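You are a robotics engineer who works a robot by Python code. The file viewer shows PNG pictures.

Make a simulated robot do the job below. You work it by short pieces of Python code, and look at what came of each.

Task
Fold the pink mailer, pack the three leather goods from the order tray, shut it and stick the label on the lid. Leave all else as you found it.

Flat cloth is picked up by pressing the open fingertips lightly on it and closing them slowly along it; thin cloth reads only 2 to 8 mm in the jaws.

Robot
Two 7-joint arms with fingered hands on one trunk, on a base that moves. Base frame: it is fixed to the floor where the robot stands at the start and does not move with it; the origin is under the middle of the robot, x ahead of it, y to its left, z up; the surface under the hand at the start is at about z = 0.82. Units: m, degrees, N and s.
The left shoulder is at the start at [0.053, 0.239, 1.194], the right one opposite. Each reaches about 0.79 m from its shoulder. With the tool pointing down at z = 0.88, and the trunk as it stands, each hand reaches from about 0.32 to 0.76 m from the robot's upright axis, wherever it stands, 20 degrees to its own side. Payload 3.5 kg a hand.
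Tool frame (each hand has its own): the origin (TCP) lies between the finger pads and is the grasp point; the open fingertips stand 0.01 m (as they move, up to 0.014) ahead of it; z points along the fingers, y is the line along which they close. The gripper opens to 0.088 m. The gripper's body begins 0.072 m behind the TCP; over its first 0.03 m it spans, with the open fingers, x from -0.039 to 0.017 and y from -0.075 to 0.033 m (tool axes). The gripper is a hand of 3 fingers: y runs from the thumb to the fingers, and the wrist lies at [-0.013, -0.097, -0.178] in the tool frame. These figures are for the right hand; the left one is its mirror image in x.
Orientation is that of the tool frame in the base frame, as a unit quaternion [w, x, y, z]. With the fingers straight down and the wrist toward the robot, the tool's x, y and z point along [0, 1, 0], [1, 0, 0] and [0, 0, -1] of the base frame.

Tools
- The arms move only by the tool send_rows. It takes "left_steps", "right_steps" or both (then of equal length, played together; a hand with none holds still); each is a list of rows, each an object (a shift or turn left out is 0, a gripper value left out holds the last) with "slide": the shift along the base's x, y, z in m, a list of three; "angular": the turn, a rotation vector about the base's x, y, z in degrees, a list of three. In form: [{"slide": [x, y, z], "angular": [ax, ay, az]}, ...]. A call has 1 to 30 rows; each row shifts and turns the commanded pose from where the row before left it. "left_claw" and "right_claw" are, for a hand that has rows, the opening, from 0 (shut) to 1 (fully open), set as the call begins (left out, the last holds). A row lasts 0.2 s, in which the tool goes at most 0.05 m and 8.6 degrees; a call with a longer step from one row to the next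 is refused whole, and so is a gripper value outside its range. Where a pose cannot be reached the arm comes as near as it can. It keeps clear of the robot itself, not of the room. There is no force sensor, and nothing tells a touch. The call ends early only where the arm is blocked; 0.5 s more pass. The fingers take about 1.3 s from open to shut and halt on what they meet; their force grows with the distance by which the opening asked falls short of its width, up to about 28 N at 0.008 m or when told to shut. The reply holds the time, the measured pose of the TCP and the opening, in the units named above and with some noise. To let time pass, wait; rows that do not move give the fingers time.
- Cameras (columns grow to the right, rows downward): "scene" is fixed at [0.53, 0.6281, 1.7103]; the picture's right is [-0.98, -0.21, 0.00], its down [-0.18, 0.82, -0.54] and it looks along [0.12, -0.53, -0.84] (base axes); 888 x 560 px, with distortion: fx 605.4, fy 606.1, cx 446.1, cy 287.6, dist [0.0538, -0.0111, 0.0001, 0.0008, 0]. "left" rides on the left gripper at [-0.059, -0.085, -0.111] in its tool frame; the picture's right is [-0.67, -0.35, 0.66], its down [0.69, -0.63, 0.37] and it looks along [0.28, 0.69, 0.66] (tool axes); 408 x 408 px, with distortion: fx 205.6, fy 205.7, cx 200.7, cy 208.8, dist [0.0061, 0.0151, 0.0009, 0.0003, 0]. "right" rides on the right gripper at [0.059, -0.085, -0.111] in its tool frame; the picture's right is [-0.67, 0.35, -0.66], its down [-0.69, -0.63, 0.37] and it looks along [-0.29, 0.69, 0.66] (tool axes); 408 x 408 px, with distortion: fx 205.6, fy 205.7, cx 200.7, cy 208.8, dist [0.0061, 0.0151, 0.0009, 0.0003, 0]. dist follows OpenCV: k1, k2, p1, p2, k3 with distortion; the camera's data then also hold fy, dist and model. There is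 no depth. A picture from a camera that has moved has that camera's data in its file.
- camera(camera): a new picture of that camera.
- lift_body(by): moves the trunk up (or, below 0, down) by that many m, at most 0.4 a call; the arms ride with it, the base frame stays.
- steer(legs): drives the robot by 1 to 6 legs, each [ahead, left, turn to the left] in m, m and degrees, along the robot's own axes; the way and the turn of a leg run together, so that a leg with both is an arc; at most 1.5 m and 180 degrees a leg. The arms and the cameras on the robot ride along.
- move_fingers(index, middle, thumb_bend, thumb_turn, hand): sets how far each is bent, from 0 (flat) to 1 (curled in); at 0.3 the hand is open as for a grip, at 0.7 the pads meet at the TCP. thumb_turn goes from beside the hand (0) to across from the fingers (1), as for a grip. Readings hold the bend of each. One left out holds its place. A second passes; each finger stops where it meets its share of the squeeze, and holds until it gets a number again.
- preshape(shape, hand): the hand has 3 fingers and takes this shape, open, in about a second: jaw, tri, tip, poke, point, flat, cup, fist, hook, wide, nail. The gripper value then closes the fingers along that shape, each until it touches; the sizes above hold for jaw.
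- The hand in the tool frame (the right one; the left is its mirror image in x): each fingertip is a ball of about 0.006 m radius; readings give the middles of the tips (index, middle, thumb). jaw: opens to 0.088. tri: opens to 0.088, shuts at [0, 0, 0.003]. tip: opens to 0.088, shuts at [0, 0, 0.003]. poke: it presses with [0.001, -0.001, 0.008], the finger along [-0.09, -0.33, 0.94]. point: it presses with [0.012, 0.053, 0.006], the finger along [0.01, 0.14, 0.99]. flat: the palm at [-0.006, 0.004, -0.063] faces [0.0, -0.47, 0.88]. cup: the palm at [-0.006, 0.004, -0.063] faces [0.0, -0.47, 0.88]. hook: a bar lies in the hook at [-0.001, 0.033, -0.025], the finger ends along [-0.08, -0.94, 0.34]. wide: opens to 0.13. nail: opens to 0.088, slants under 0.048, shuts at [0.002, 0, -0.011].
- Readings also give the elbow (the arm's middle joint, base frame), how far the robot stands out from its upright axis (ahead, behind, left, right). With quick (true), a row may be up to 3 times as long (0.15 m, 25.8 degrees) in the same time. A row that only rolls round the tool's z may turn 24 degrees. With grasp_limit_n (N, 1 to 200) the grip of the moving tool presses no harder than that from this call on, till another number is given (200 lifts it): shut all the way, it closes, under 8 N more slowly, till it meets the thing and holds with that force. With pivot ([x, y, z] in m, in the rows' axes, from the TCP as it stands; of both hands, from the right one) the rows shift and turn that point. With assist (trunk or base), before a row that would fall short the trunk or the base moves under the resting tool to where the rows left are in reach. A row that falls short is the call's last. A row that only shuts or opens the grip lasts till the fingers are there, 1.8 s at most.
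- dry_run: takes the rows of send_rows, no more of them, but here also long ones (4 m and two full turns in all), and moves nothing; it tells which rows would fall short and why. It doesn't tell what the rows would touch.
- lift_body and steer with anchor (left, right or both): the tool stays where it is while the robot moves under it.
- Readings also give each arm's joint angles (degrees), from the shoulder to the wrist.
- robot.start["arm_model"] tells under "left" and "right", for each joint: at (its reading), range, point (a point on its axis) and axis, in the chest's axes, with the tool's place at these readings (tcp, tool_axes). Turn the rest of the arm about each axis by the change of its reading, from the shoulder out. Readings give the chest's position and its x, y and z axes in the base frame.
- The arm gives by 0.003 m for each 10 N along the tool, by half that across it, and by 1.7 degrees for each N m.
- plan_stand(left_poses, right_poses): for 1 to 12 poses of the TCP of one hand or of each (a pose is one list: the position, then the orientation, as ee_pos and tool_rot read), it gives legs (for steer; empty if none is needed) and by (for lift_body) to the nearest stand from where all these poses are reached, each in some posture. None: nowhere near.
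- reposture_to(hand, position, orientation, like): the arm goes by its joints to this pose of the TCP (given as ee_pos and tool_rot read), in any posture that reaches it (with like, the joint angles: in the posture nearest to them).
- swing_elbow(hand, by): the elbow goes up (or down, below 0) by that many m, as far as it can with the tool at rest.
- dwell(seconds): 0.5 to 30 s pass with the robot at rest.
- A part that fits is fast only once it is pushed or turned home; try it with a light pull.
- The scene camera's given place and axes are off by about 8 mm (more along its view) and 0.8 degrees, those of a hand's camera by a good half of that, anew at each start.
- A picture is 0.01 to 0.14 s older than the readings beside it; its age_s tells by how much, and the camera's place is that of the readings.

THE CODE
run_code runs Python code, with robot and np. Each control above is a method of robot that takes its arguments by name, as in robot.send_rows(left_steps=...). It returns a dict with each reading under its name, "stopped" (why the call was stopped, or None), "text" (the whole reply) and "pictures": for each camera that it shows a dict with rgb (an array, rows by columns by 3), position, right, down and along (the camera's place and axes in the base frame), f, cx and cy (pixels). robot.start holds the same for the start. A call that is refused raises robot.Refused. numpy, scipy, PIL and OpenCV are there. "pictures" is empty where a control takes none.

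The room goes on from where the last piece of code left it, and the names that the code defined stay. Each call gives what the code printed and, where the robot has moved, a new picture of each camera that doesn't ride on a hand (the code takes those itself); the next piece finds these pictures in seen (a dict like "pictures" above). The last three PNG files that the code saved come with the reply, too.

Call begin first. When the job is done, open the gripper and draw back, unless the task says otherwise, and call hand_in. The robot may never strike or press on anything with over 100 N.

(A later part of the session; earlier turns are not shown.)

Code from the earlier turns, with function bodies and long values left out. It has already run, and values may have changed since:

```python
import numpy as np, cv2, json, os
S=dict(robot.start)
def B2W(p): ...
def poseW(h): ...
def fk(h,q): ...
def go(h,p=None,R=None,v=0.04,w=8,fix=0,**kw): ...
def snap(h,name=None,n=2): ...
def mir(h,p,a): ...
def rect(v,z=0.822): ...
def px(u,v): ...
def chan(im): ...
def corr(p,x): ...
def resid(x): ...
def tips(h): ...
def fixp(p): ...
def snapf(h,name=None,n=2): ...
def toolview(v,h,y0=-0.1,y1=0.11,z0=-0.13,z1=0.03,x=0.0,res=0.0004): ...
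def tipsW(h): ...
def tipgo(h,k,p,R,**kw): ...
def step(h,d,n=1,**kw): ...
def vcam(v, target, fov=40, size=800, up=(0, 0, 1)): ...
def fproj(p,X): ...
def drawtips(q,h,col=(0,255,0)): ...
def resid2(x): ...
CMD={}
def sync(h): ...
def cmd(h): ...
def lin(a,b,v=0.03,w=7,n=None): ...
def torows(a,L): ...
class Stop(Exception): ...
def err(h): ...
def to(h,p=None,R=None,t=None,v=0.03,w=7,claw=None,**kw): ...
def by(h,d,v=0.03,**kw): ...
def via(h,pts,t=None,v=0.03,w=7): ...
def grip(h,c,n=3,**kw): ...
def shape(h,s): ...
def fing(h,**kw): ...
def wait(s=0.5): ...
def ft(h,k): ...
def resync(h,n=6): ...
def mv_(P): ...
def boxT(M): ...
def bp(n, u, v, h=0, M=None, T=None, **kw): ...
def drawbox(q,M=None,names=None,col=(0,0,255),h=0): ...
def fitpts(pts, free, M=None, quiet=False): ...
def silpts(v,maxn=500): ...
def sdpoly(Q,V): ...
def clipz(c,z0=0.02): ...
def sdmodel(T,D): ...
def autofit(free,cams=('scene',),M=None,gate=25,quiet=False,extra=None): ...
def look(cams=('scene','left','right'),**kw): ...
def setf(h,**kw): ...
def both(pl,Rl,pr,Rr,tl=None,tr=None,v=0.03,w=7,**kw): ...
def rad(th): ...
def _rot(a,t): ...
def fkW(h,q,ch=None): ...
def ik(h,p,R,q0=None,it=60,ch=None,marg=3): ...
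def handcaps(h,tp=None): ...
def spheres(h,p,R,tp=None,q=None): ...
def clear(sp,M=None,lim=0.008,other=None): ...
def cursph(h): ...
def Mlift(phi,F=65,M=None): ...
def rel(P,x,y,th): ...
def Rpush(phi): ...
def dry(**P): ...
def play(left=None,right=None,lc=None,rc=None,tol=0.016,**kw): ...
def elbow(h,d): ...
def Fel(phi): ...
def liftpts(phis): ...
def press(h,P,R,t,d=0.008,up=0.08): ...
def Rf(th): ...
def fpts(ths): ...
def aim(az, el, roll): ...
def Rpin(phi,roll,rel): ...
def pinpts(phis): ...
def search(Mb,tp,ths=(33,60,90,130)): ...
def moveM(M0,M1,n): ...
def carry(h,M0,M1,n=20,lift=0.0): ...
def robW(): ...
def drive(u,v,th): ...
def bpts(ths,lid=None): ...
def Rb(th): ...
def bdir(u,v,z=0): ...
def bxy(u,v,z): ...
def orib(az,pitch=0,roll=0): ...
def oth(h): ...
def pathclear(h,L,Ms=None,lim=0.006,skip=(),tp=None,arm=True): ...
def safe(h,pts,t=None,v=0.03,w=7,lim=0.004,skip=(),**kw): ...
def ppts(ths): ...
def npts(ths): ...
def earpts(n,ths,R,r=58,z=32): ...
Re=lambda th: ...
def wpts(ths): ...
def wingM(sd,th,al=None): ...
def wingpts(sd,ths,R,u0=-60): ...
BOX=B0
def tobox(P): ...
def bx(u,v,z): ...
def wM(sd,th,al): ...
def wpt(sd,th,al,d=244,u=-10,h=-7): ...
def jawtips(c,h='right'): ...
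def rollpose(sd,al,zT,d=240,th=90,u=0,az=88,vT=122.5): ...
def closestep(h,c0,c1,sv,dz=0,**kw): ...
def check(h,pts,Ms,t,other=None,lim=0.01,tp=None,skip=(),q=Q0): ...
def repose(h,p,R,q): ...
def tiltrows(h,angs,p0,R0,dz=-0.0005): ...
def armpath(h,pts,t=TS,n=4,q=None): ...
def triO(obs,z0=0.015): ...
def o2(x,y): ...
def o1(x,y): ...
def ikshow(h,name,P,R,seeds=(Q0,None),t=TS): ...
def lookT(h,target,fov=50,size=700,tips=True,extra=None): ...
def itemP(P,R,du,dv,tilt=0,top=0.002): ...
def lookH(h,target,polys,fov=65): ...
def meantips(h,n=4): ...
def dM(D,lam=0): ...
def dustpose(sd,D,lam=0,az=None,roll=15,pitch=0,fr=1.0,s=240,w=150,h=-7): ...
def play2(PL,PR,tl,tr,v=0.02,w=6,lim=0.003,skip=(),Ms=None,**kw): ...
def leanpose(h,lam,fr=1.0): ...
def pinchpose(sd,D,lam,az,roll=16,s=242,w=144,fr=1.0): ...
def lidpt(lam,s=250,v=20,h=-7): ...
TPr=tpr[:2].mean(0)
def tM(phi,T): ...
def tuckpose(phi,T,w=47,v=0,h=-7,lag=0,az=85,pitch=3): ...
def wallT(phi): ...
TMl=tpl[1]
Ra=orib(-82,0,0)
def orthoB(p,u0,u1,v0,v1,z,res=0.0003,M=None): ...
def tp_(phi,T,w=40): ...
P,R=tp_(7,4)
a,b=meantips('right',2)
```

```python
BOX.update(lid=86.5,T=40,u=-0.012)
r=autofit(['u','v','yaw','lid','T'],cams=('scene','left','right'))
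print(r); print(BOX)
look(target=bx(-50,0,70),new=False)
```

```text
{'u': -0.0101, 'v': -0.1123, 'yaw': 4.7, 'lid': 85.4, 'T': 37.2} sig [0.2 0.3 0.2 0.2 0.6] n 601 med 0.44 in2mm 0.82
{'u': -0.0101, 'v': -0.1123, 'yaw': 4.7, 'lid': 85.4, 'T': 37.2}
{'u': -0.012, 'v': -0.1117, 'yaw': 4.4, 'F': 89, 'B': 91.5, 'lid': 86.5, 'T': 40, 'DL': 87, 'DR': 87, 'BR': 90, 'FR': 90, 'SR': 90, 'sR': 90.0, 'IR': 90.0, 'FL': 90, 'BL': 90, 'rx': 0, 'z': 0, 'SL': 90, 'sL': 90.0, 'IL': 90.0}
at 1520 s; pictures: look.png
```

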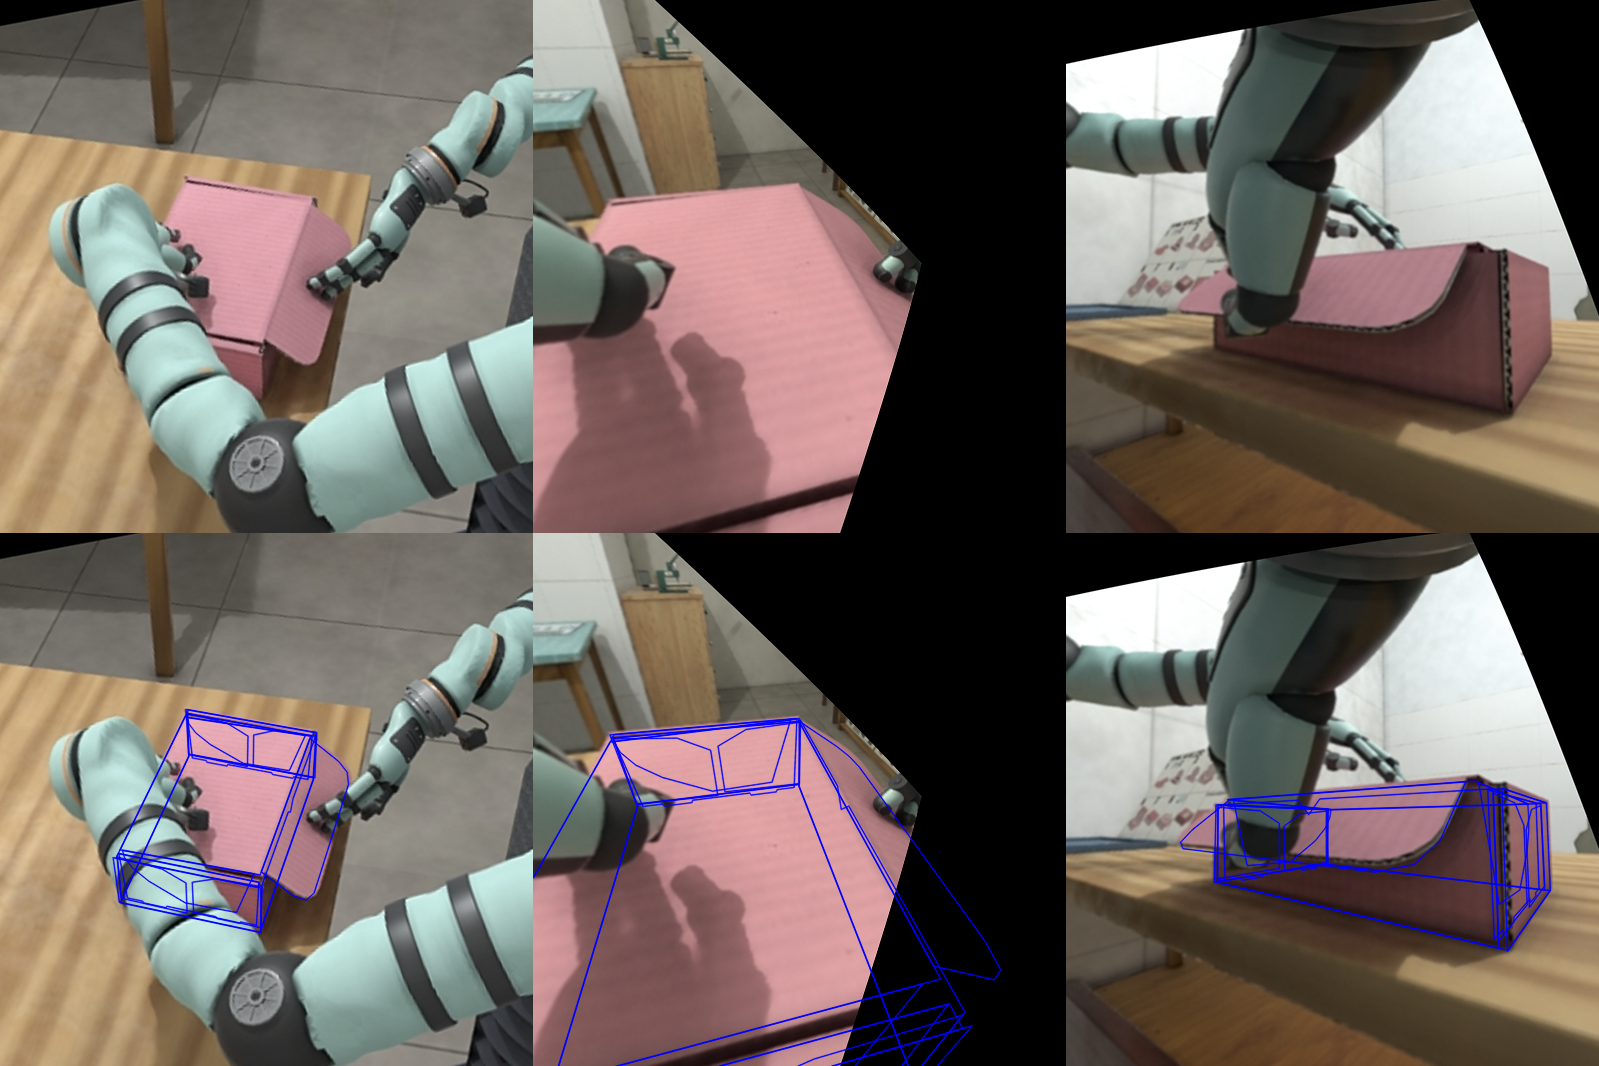

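```python
BOX.update(r)
p,R=CMD['right']
n=bdir(-np.sin(np.radians(35)),0,np.cos(np.radians(35)))
to('right',p+0.022*n,R,v=0.008)
a,b=meantips('right',1); print(tobox(a).round(1),(b*1000).round(1),err('right'))
p,R=CMD['left']; to('left',p+[0,0,0.015],R,v=0.006); to('left',p+[0.0,0,0.06]+bdir(0.02,0,0),R,v=0.02)
shape('left','jaw'); print(S['left_fingertips'])
look(target=bx(-20,0,70))
r=autofit(['u','v','yaw','lid','T'],cams=('scene','left','right'))
```

```text
[[-126.1    6.9   66.7]
 [-110.3    5.8   77.5]
 [-161.4  -27.3   64.7]] [[  9.6  67.4  -7.1]
 [ -8.4  67.7  -0.6]
 [ 28.8  32.6 -36.1]] (array([-0.5,  0.1,  2.4]), array([ 0. , -0.1, -0.1]))
[[-0.0053, 0.0484, 0.002], [0.0102, 0.0492, 0.0022], [-0.0033, -0.0477, 0.0018]]
{'u': -0.0106, 'v': -0.1134, 'yaw': 4.9, 'lid': 85.9, 'T': 17.9} sig [0.2 0.2 0.1 0.2 0.9] n 515 med 0.28 in2mm 0.89
at 1525 s; pictures: scene, look.png
```

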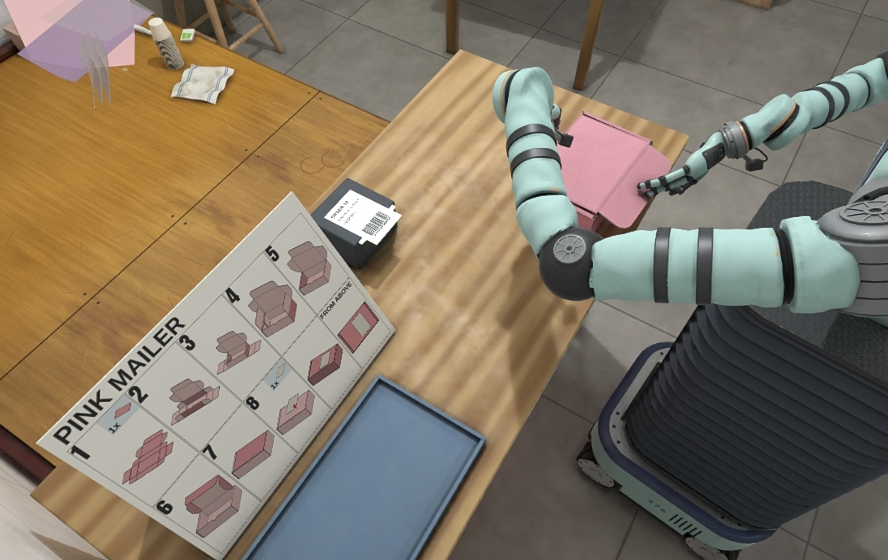

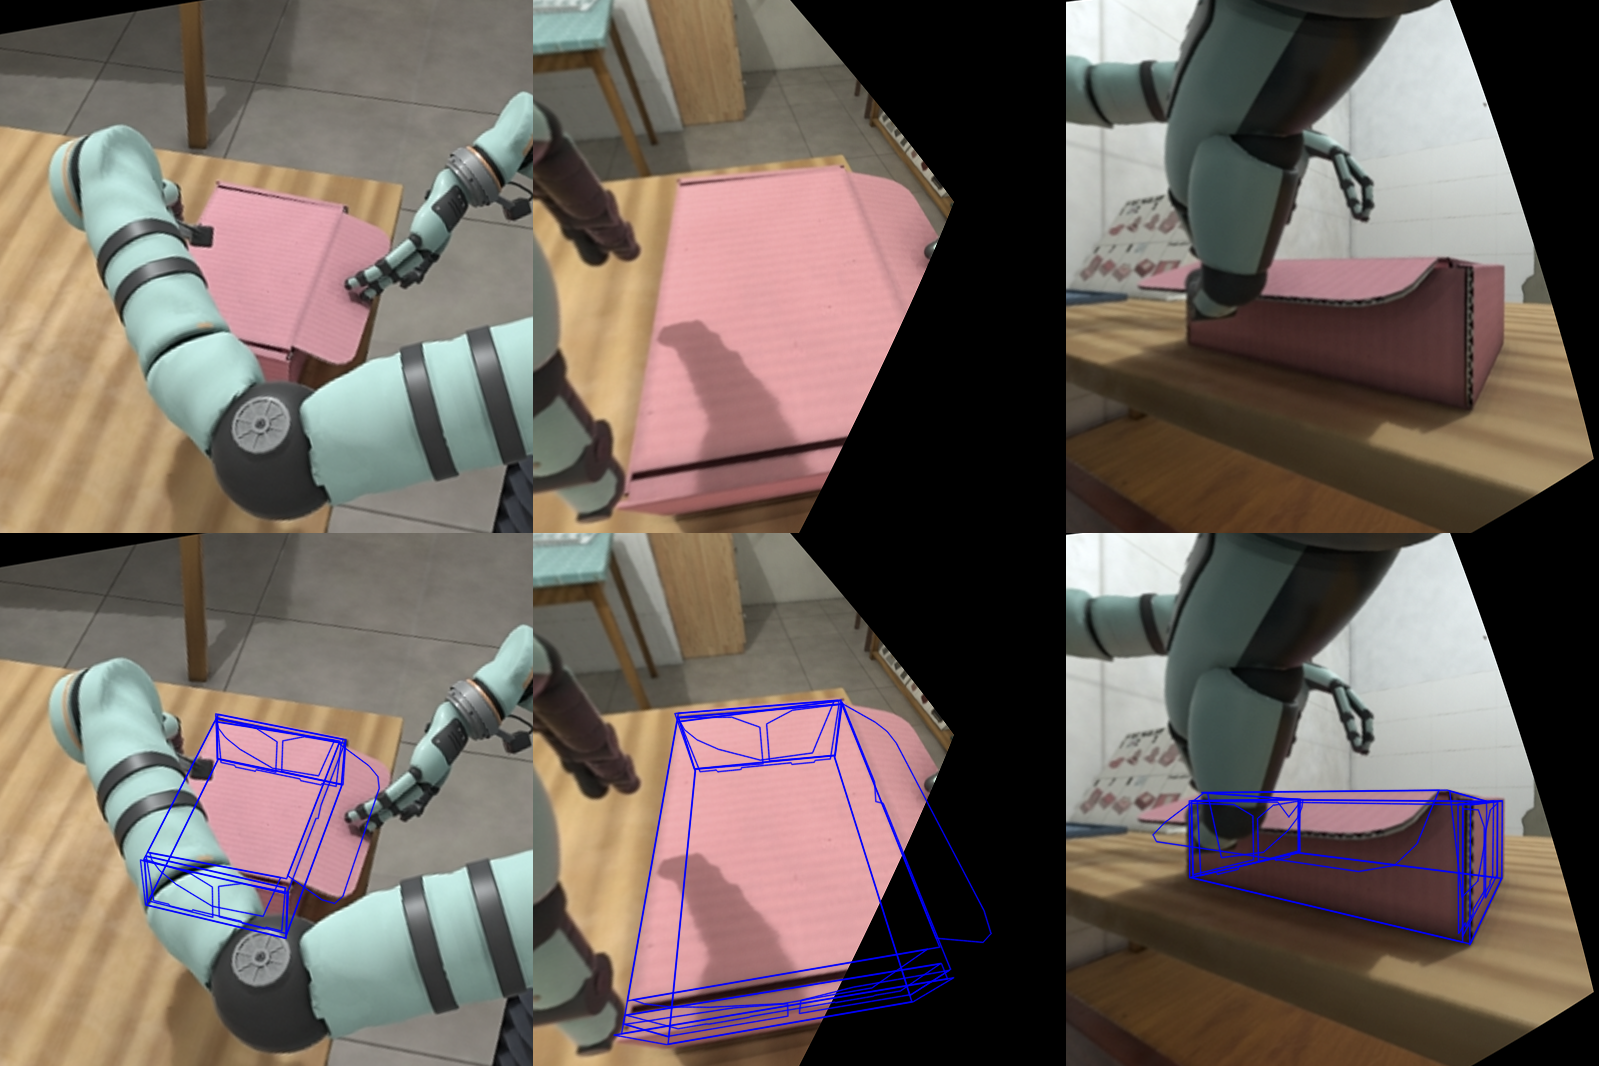

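```python
BOX.update(r)
tpl=np.array(S['left_fingertips'])
for az in (-89,-85):
  for roll in (0,8,-8):
    Rb=orib(az,0,roll)
    print(az,roll,[tobox(bx(90,5,50)+Rb.apply(t)).round(0) for t in tpl])
    check('left',[(bx(90,5,50),Rb)],[tM(28,100)],np.zeros(3),tp=tpl,lim=0.012)
print(tobox(poseW('left')[0]))
```

```text
-89 0 [array([ 86., -43.,  48.]), array([101., -44.,  48.]), array([86., 53., 48.])]
[ 0.079 -0.101  0.05 ] [ 65.  17. -43.  51. 104. -80. -34.] 0.0 {('thumb2', 'B'): 6.1, ('index2', 'B'): 5.6, ('index1', 'B'): 10.0, ('thumb1', 'B'): 5.6, ('thumb2', 'lid'): 7.9, ('index2', 'lid'): 5.6, ('index1', 'lid'): 10.0, ('thumb1', 'lid'): 5.9}
-89 8 [array([ 86., -43.,  47.]), array([101., -44.,  49.]), array([86., 53., 48.])]
[ 0.079 -0.101  0.05 ] [ 60.  20. -43.  62.  94. -75. -32.] 0.0 {('index1', 'B'): 6.4, ('thumb1', 'B'): 3.2, ('thumb0', 'B'): 11.9, ('thumb2', 'B'): 4.8, ('index2', 'B'): 2.7, ('index1', 'lid'): 6.4, ('thumb1', 'lid'): 3.2, ('thumb0', 'lid'): 11.6, ('thumb2', 'lid'): 6.6, ('index2', 'lid'): 2.7}
-89 -8 [array([ 85., -43.,  49.]), array([101., -44.,  46.]), array([86., 53., 49.])]
[ 0.079 -0.101  0.05 ] [ 71.  13. -43.  35. 113. -87. -37.] 0.0 {('thumb2', 'B'): 5.9, ('index2', 'B'): 5.6, ('thumb1', 'B'): 7.4, ('thumb2', 'lid'): 9.5, ('index2', 'lid'): 8.0, ('thumb1', 'lid'): 8.3}
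-85 0 [array([ 89., -44.,  48.]), array([104., -43.,  48.]), array([83., 52., 48.])]
[ 0.079 -0.101  0.05 ] [ 64.  18. -43.  55. 101. -78. -29.] 0.0 {('thumb2', 'B'): 2.6, ('index2', 'B'): 8.9, ('thumb1', 'B'): 1.6, ('thumb2', 'lid'): 4.4, ('index2', 'lid'): 8.9, ('thumb1', 'lid'): 2.1}
-85 8 [array([ 89., -44.,  47.]), array([105., -43.,  49.]), array([83., 52., 48.])]
[ 0.079 -0.101  0.05 ] [ 60.  20. -43.  65.  91. -73. -27.] 0.0 {('index1', 'B'): 8.4, ('thumb1', 'B'): -0.5, ('thumb0', 'B'): 11.0, ('thumb2', 'B'): 0.9, ('index2', 'B'): 6.0, ('index1', 'lid'): 8.4, ('thumb1', 'lid'): -0.5, ('thumb0', 'lid'): 10.0, ('thumb2', 'lid'): 3.3, ('index2', 'lid'): 6.0}
-85 -8 [array([ 89., -44.,  49.]), array([104., -43.,  46.]), array([82., 52., 49.])]
[ 0.079 -0.101  0.05 ] [ 68.  15. -43.  41. 110. -84. -32.] 0.0 {('thumb2', 'B'): 2.6, ('index2', 'B'): 9.0, ('thumb1', 'B'): 3.4, ('thumb2', 'lid'): 5.8, ('index2', 'lid'): 11.3, ('thumb1', 'lid'): 4.4}
[ 63.9659  73.5917 127.9   ]
at 1525 s; pictures: none, as the robot has not moved
```

```python
Rb=orib(-89,0,2)
Z3=np.zeros(3)
safe('left',[(bx(94,10,115),Rb),(bx(94,10,48),Rb)],t=Z3,v=0.02,lim=0.004)
to('left',bx(86,10,48),Rb,t=Z3,v=0.004)
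a,b=meantips('left',2); print(tobox(a).round(1),err('left'))
look(target=bx(10,0,60))
```

```text
[[ 82.4 -37.5  46.6]
 [ 98.  -38.   47. ]
 [ 85.6  61.   48.2]] (array([0.5, 1.1, 0.8]), array([-0. , -0.1,  0.2]))
at 1536 s; pictures: scene, look.png
```

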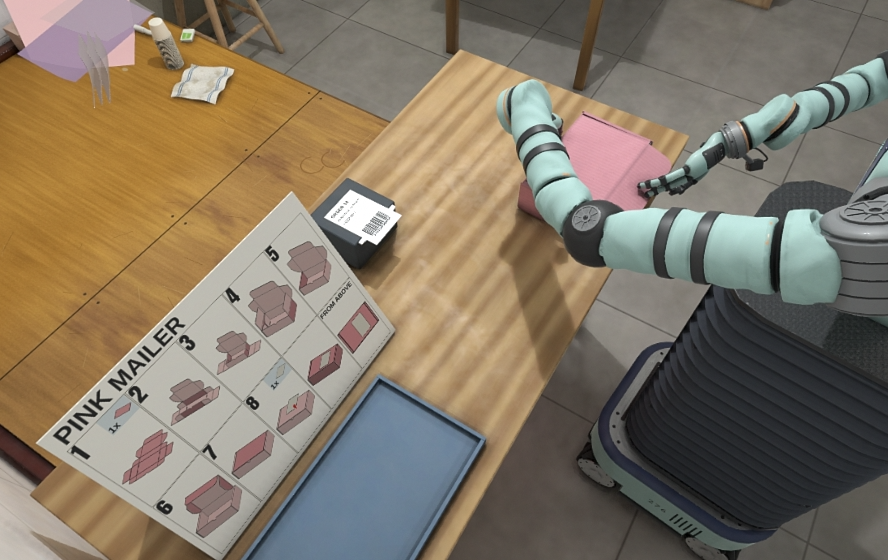

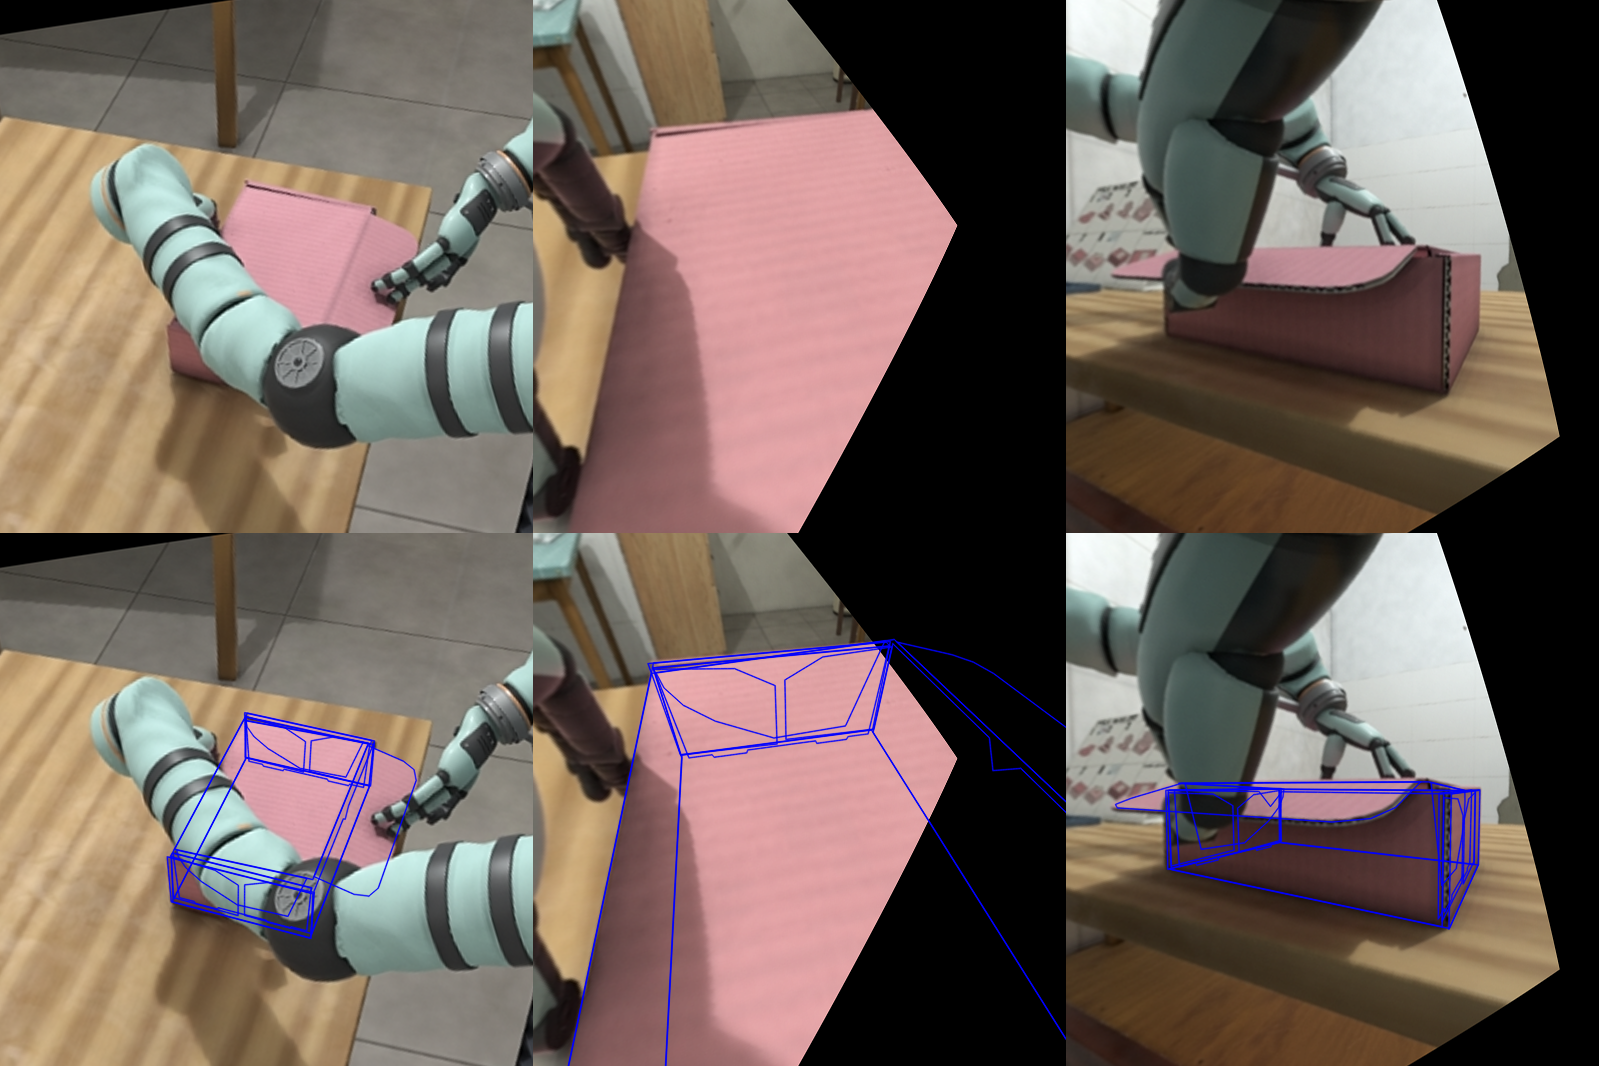

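```python
print('left elbow',tobox(B2W(S['left_elbow'])) if 'left_elbow' in S else [k for k in S.keys()])
print(setf('right',index=0.06,middle=0.18))
a,b=meantips('right',2); tpr=b; TMr=b[1].copy(); print(tobox(a).round(1),TMr)
def tp_(phi,T,w=45,over=0,v=8): return tuckpose(phi,T,w=w,lag=0.12*T,h=-7+over,v=v)
for phi,T,o in [(2.5,18,-6),(2.5,30,2),(3,45,3),(5,58,3),(8,70,3),(14,82,3),(21,93,3),(26,101,3),(22,102,3)]:
    P,R=tp_(phi,T,over=o); p=P-R.apply(TMr)
    print(phi,T,[tobox(p+R.apply(t)).round(0) for t in tpr])
    check('right',[(P,R)],[tM(phi,T)],TMr,tp=tpr,lim=0.006)
```

```text
left elbow [-134.9238  290.2905  252.    ]
([0.06, 0.18, 1.0, 0.26], [[0.0085, 0.0753, -0.0148], [-0.0084, 0.0677, -0.0006], [0.0288, 0.0326, -0.0361]])
[[-130.7   15.4   72.6]
 [-109.4    7.    77. ]
 [-160.6  -26.2   64.4]] [-0.0084  0.0677 -0.0006]
2.5 18 [array([-137.,   16.,   86.]), array([-118.,    8.,   75.]), array([-165.,  -26.,   99.])]
[-0.136 -0.183  0.068] [ 29.  45. -42. 129.  77. -75.  -5.] 0.0 {}
2.5 30 [array([-134.,   16.,   65.]), array([-113.,    8.,   58.]), array([-164.,  -26.,   73.])]
[-0.13  -0.182  0.049] [ 21.  41. -40. 130.  62. -70. -15.] 0.0 {('middle2', 'T'): -2.0}
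3 45 [array([-129.,   16.,   51.]), array([-107.,    8.,   49.]), array([-160.,  -26.,   52.])]
[-0.121 -0.182  0.037] [ 11.  37. -38. 130.  47. -60. -29.] 0.0 {('middle2', 'T'): -3.0}
5 58 [array([-123.,   16.,   46.]), array([-101.,    8.,   47.]), array([-153.,  -26.,   42.])]
[-0.113 -0.181  0.034] [  5.  34. -37. 128.  38. -51. -40.] 0.0 {('middle2', 'T'): -3.0}
8 70 [array([-116.,   16.,   46.]), array([-95.,   8.,  51.]), array([-145.,  -26.,   38.])]
[-0.105 -0.18   0.037] [  2.  32. -37. 127.  32. -43. -48.] 0.0 {('middle2', 'T'): -3.0}
14 82 [array([-109.,   16.,   57.]), array([-88.,   8.,  63.]), array([-137.,  -26.,   46.])]
[-0.097 -0.18   0.049] [  2.  32. -36. 127.  30. -39. -51.] 0.0 {('middle2', 'F'): 5.5, ('middle2', 'T'): -3.0}
21 93 [array([-100.,   16.,   71.]), array([-79.,   8.,  78.]), array([-128.,  -26.,   60.])]
[-0.088 -0.179  0.064] [  3.  31. -36. 128.  29. -39. -51.] 0.0 {('middle2', 'F'): 3.5, ('middle2', 'T'): -3.0}
26 101 [array([-93.,  16.,  81.]), array([-72.,   8.,  89.]), array([-121.,  -26.,   68.])]
[-0.08  -0.178  0.074] [  4.  31. -35. 128.  28. -39. -52.] 0.0 {('middle2', 'T'): -3.0}
22 102 [array([-92.,  16.,  69.]), array([-73.,   8.,  79.]), array([-119.,  -26.,   54.])]
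[-0.079 -0.178  0.064] [  1.  30. -35. 125.  25. -30. -59.] 0.0 {('middle2', 'F'): 3.2, ('middle2', 'T'): -3.0}
at 1542 s; pictures: scene
```

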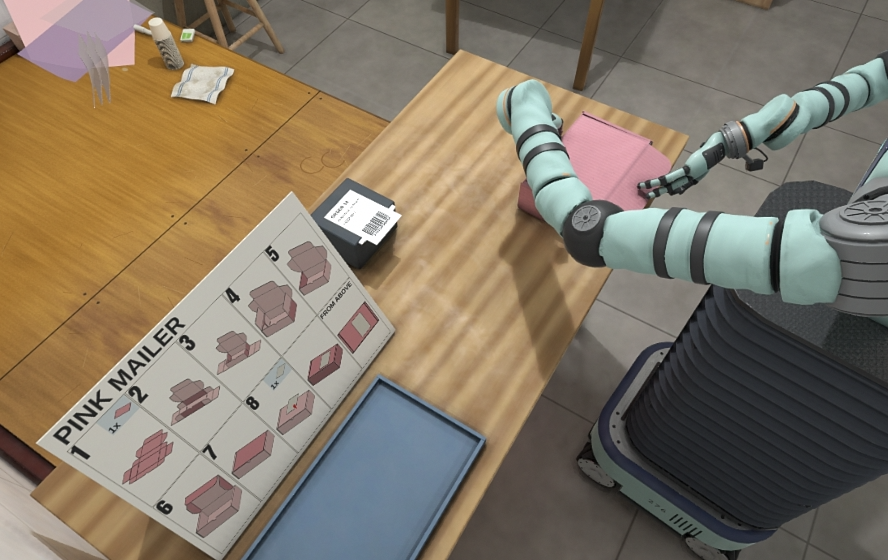

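```python
play(right=via('right',[tp_(2.5,18,over=-6)],t=TMr,v=0.006,w=3))
play(right=via('right',[tp_(2.5,30,over=2),tp_(3,45,over=3),tp_(4,56,over=4)],t=TMr,v=0.005,w=3))
a,b=meantips('right',2); print(tobox(a).round(1),(b*1000).round(1),err('right'))
print(tobox(tipsW('left')).round(1),err('left'))
BOX.update(lid=84.5,T=52)
look(target=bx(-50,0,70))
r=autofit(['u','v','yaw','lid','T'],cams=('scene','left','right'))
```

```text
[[-125.3   16.3   45.3]
 [-103.2    7.9   47.7]
 [-155.5  -25.5   40.6]] [[  8.5  75.3 -14.8]
 [ -9.4  67.5  -1.3]
 [ 29.5  32.9 -35.9]] (array([-1.9,  0.3,  1.2]), array([ 0.6, -0.1,  0.7]))
[[ 82.7 -34.6  46.3]
 [ 98.  -39.7  47.2]
 [ 84.9  55.4  47.6]] (array([ 0.7, -0.7,  1.1]), array([0. , 0. , 0.3]))
{'u': -0.0057, 'v': -0.1135, 'yaw': 4.0, 'lid': 86.8, 'T': 42.3} sig [0.2 0.4 0.2 0.6 1.8] n 414 med 0.51 in2mm 0.95
at 1558 s; pictures: scene, look.png
```

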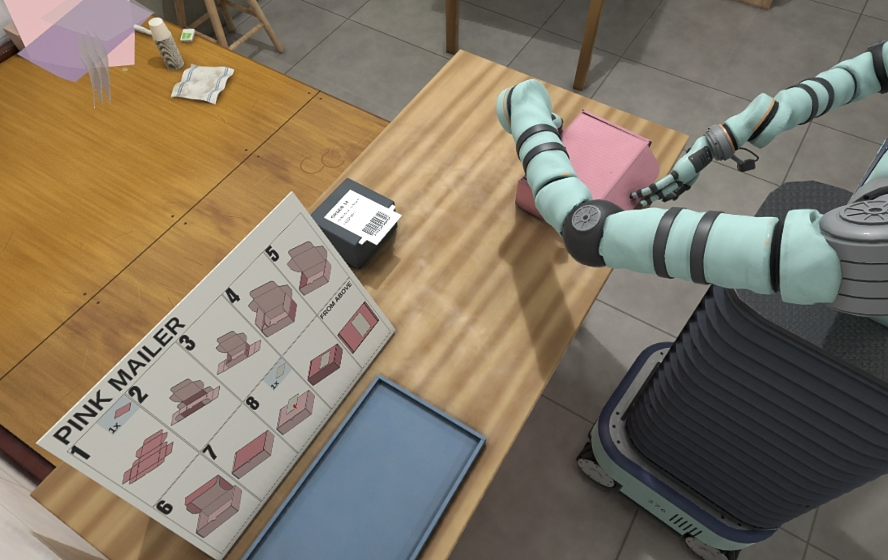

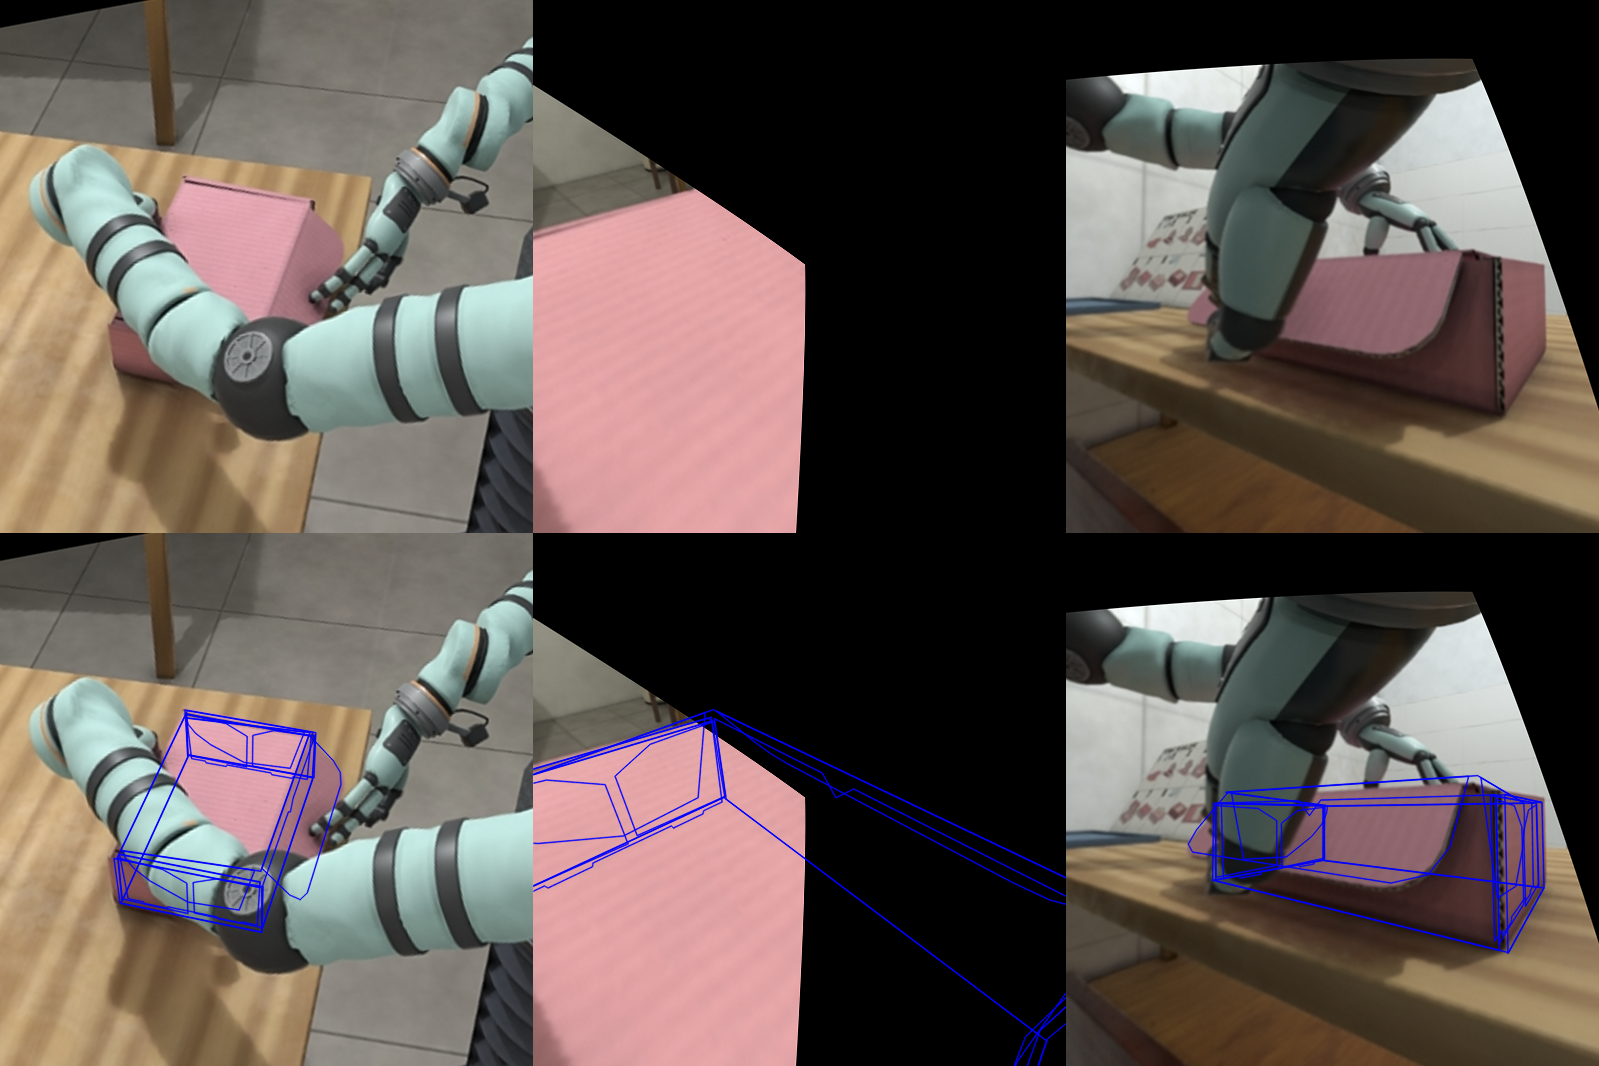

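```python
BOX.update(u=-0.007,v=-0.1135,yaw=4.2,lid=86.5,T=47)
look(cams=('scene','right'),target=bx(-75,-100,55),fov=30,new=False)
r=autofit(['u','v','yaw','lid','T'],cams=('scene','right'))
```

```text
{'u': -0.0062, 'v': -0.113, 'yaw': 4.3, 'lid': 86.4, 'T': 43.7} sig [0.4 0.3 0.2 0.5 1.7] n 193 med 0.29 in2mm 0.95
at 1558 s; pictures: look.png
```

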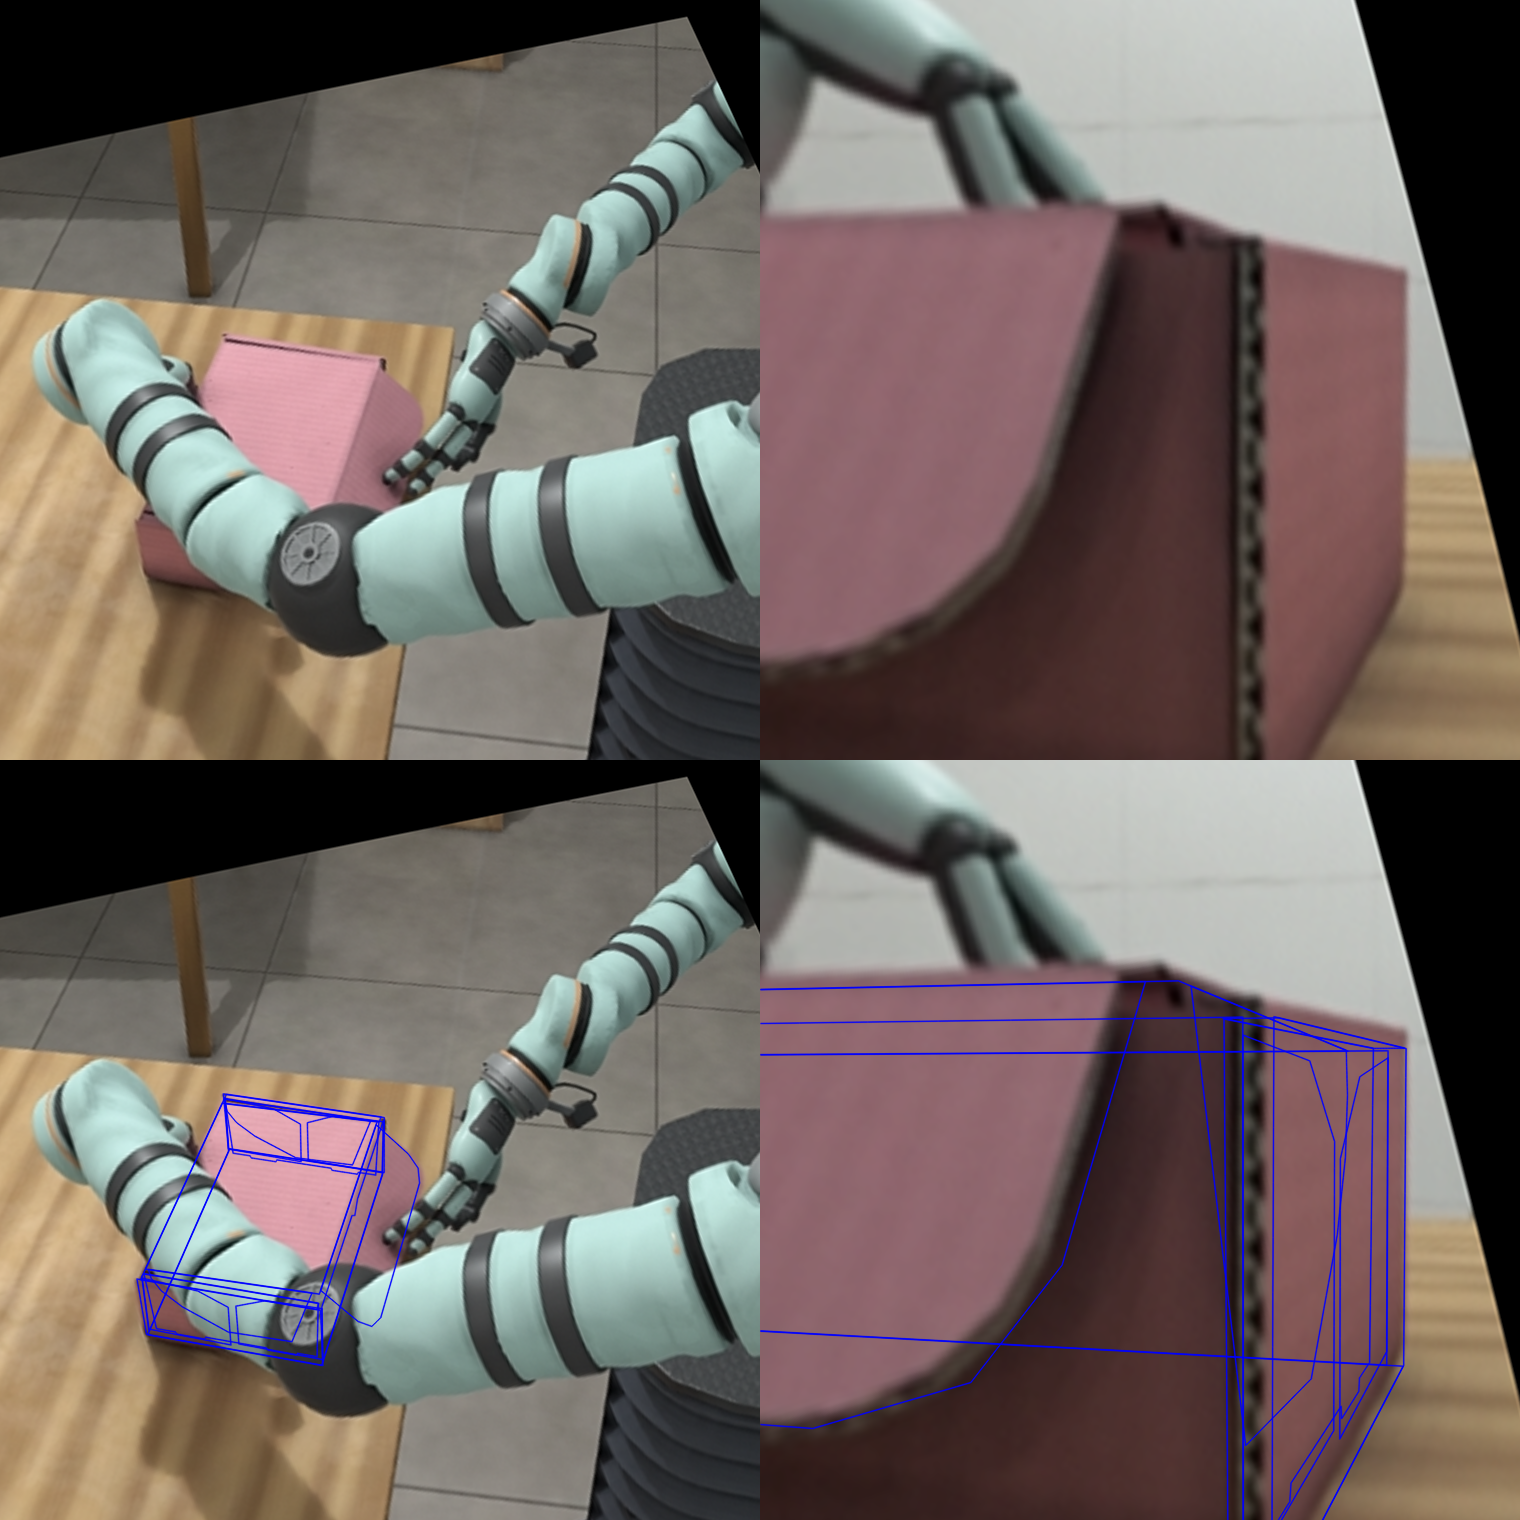

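```python
BOX.update(r)
def stage(L,v=0.005,tgt=None,fov=40):
    play(right=via('right',L,t=TMr,v=v,w=3))
    a,b=meantips('right',2); print(tobox(a).round(1),(b[1]*1000).round(1),err('right'))
    print('left',tobox(tipsW('left')).round(1),err('left'))
stage([tp_(3,55,over=4),tp_(6,66,over=4),tp_(10,75,over=4)])
BOX.update(lid=79.5,T=70)
look(cams=('scene','right'),target=bx(-60,-40,60))
r=autofit(['u','v','yaw','lid','T'],cams=('scene','right'))
```

```text
[[-115.4   16.6   51.8]
 [ -95.6   10.2   59.2]
 [-144.4  -25.1   41.5]] [-9.2 69.7 -2.8] (array([-1.1, -0.4,  3.3]), array([0.7, 0. , 0.6]))
left [[ 79.6 -28.6  45. ]
 [ 95.1 -36.9  47.6]
 [ 81.   57.4  48.9]] (array([1.8, 1.3, 1.3]), array([-0.2, -0. ,  0.1]))
{'u': -0.005, 'v': -0.1134, 'yaw': 4.2, 'lid': 86.6, 'T': 48.2} sig [0.4 0.4 0.3 0.4 1.7] n 191 med 0.43 in2mm 0.92
at 1568 s; pictures: scene, look.png
```

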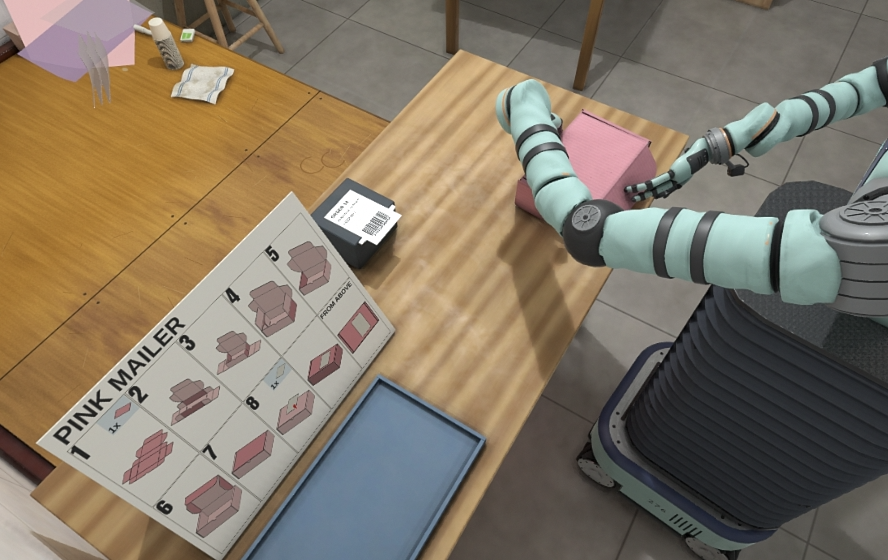

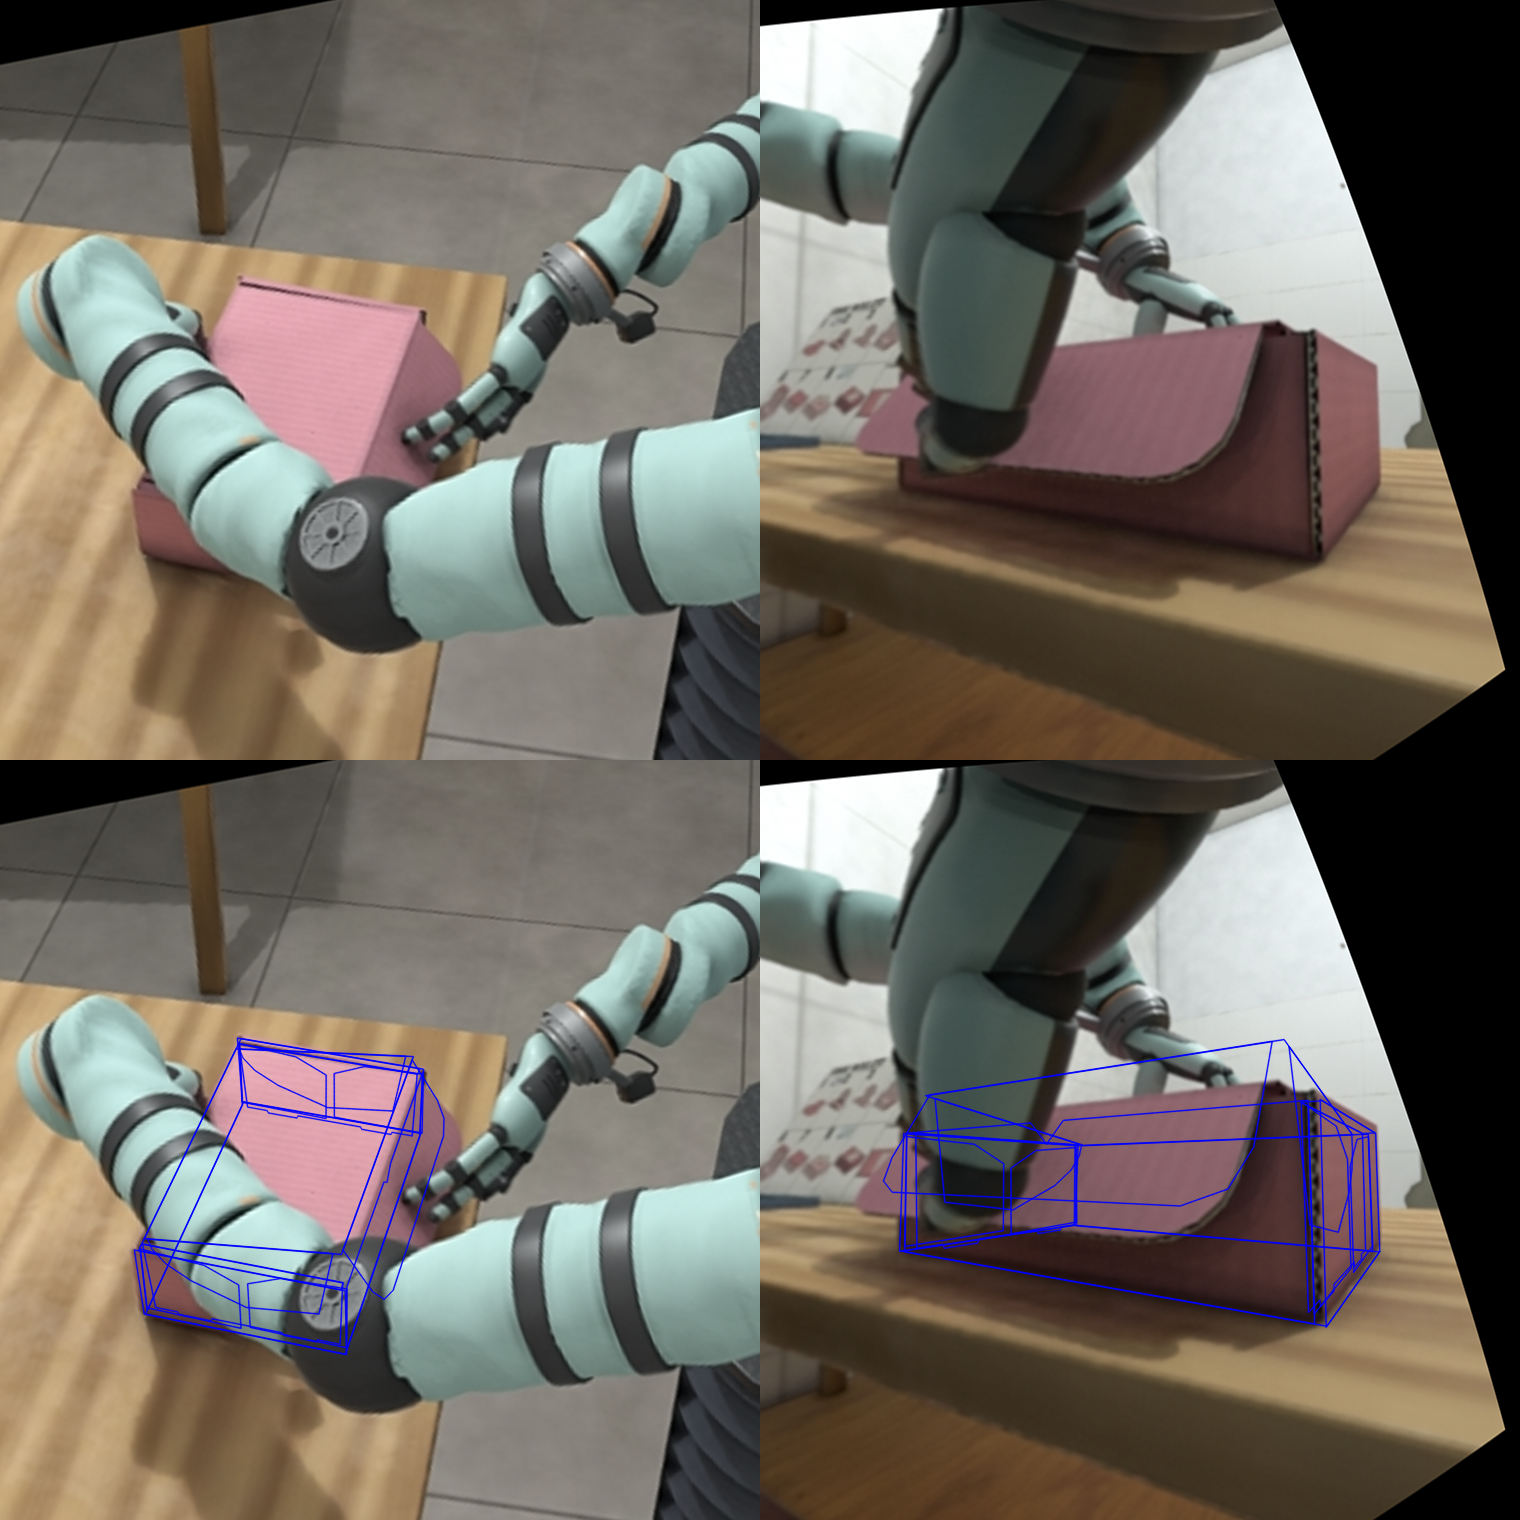

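```python
BOX.update(r)
stage([tp_(2.2,46,w=30,over=1),tp_(2.2,46,w=49,over=1),tp_(3,54,w=49,over=4),tp_(4,63,w=49,over=4),tp_(5.5,72,w=49,over=4)])
BOX.update(lid=83.5,T=68)
look(cams=('scene','right'),target=bx(-60,-40,60))
r=autofit(['u','v','yaw','lid','T'],cams=('scene','right'))
```

```text
[[-119.4   18.5   36.3]
 [ -99.7    9.5   42.8]
 [-147.7  -25.    25.1]] [-7.6 68.1 -1.3] (array([-4.5,  1.3,  2.3]), array([ 0.6, -0.5,  1.7]))
left [[ 78.3 -27.1  45.7]
 [ 94.2 -36.1  48.7]
 [ 79.4  59.5  50.4]] (array([1.7, 1.4, 2.5]), array([-0.1,  0.1,  0.5]))
{'u': -0.0024, 'v': -0.1149, 'yaw': 3.9, 'lid': 86.2, 'T': 57.4} sig [0.5 0.4 0.3 0.4 1.5] n 179 med 0.42 in2mm 0.91
at 1581 s; pictures: scene, look.png
```

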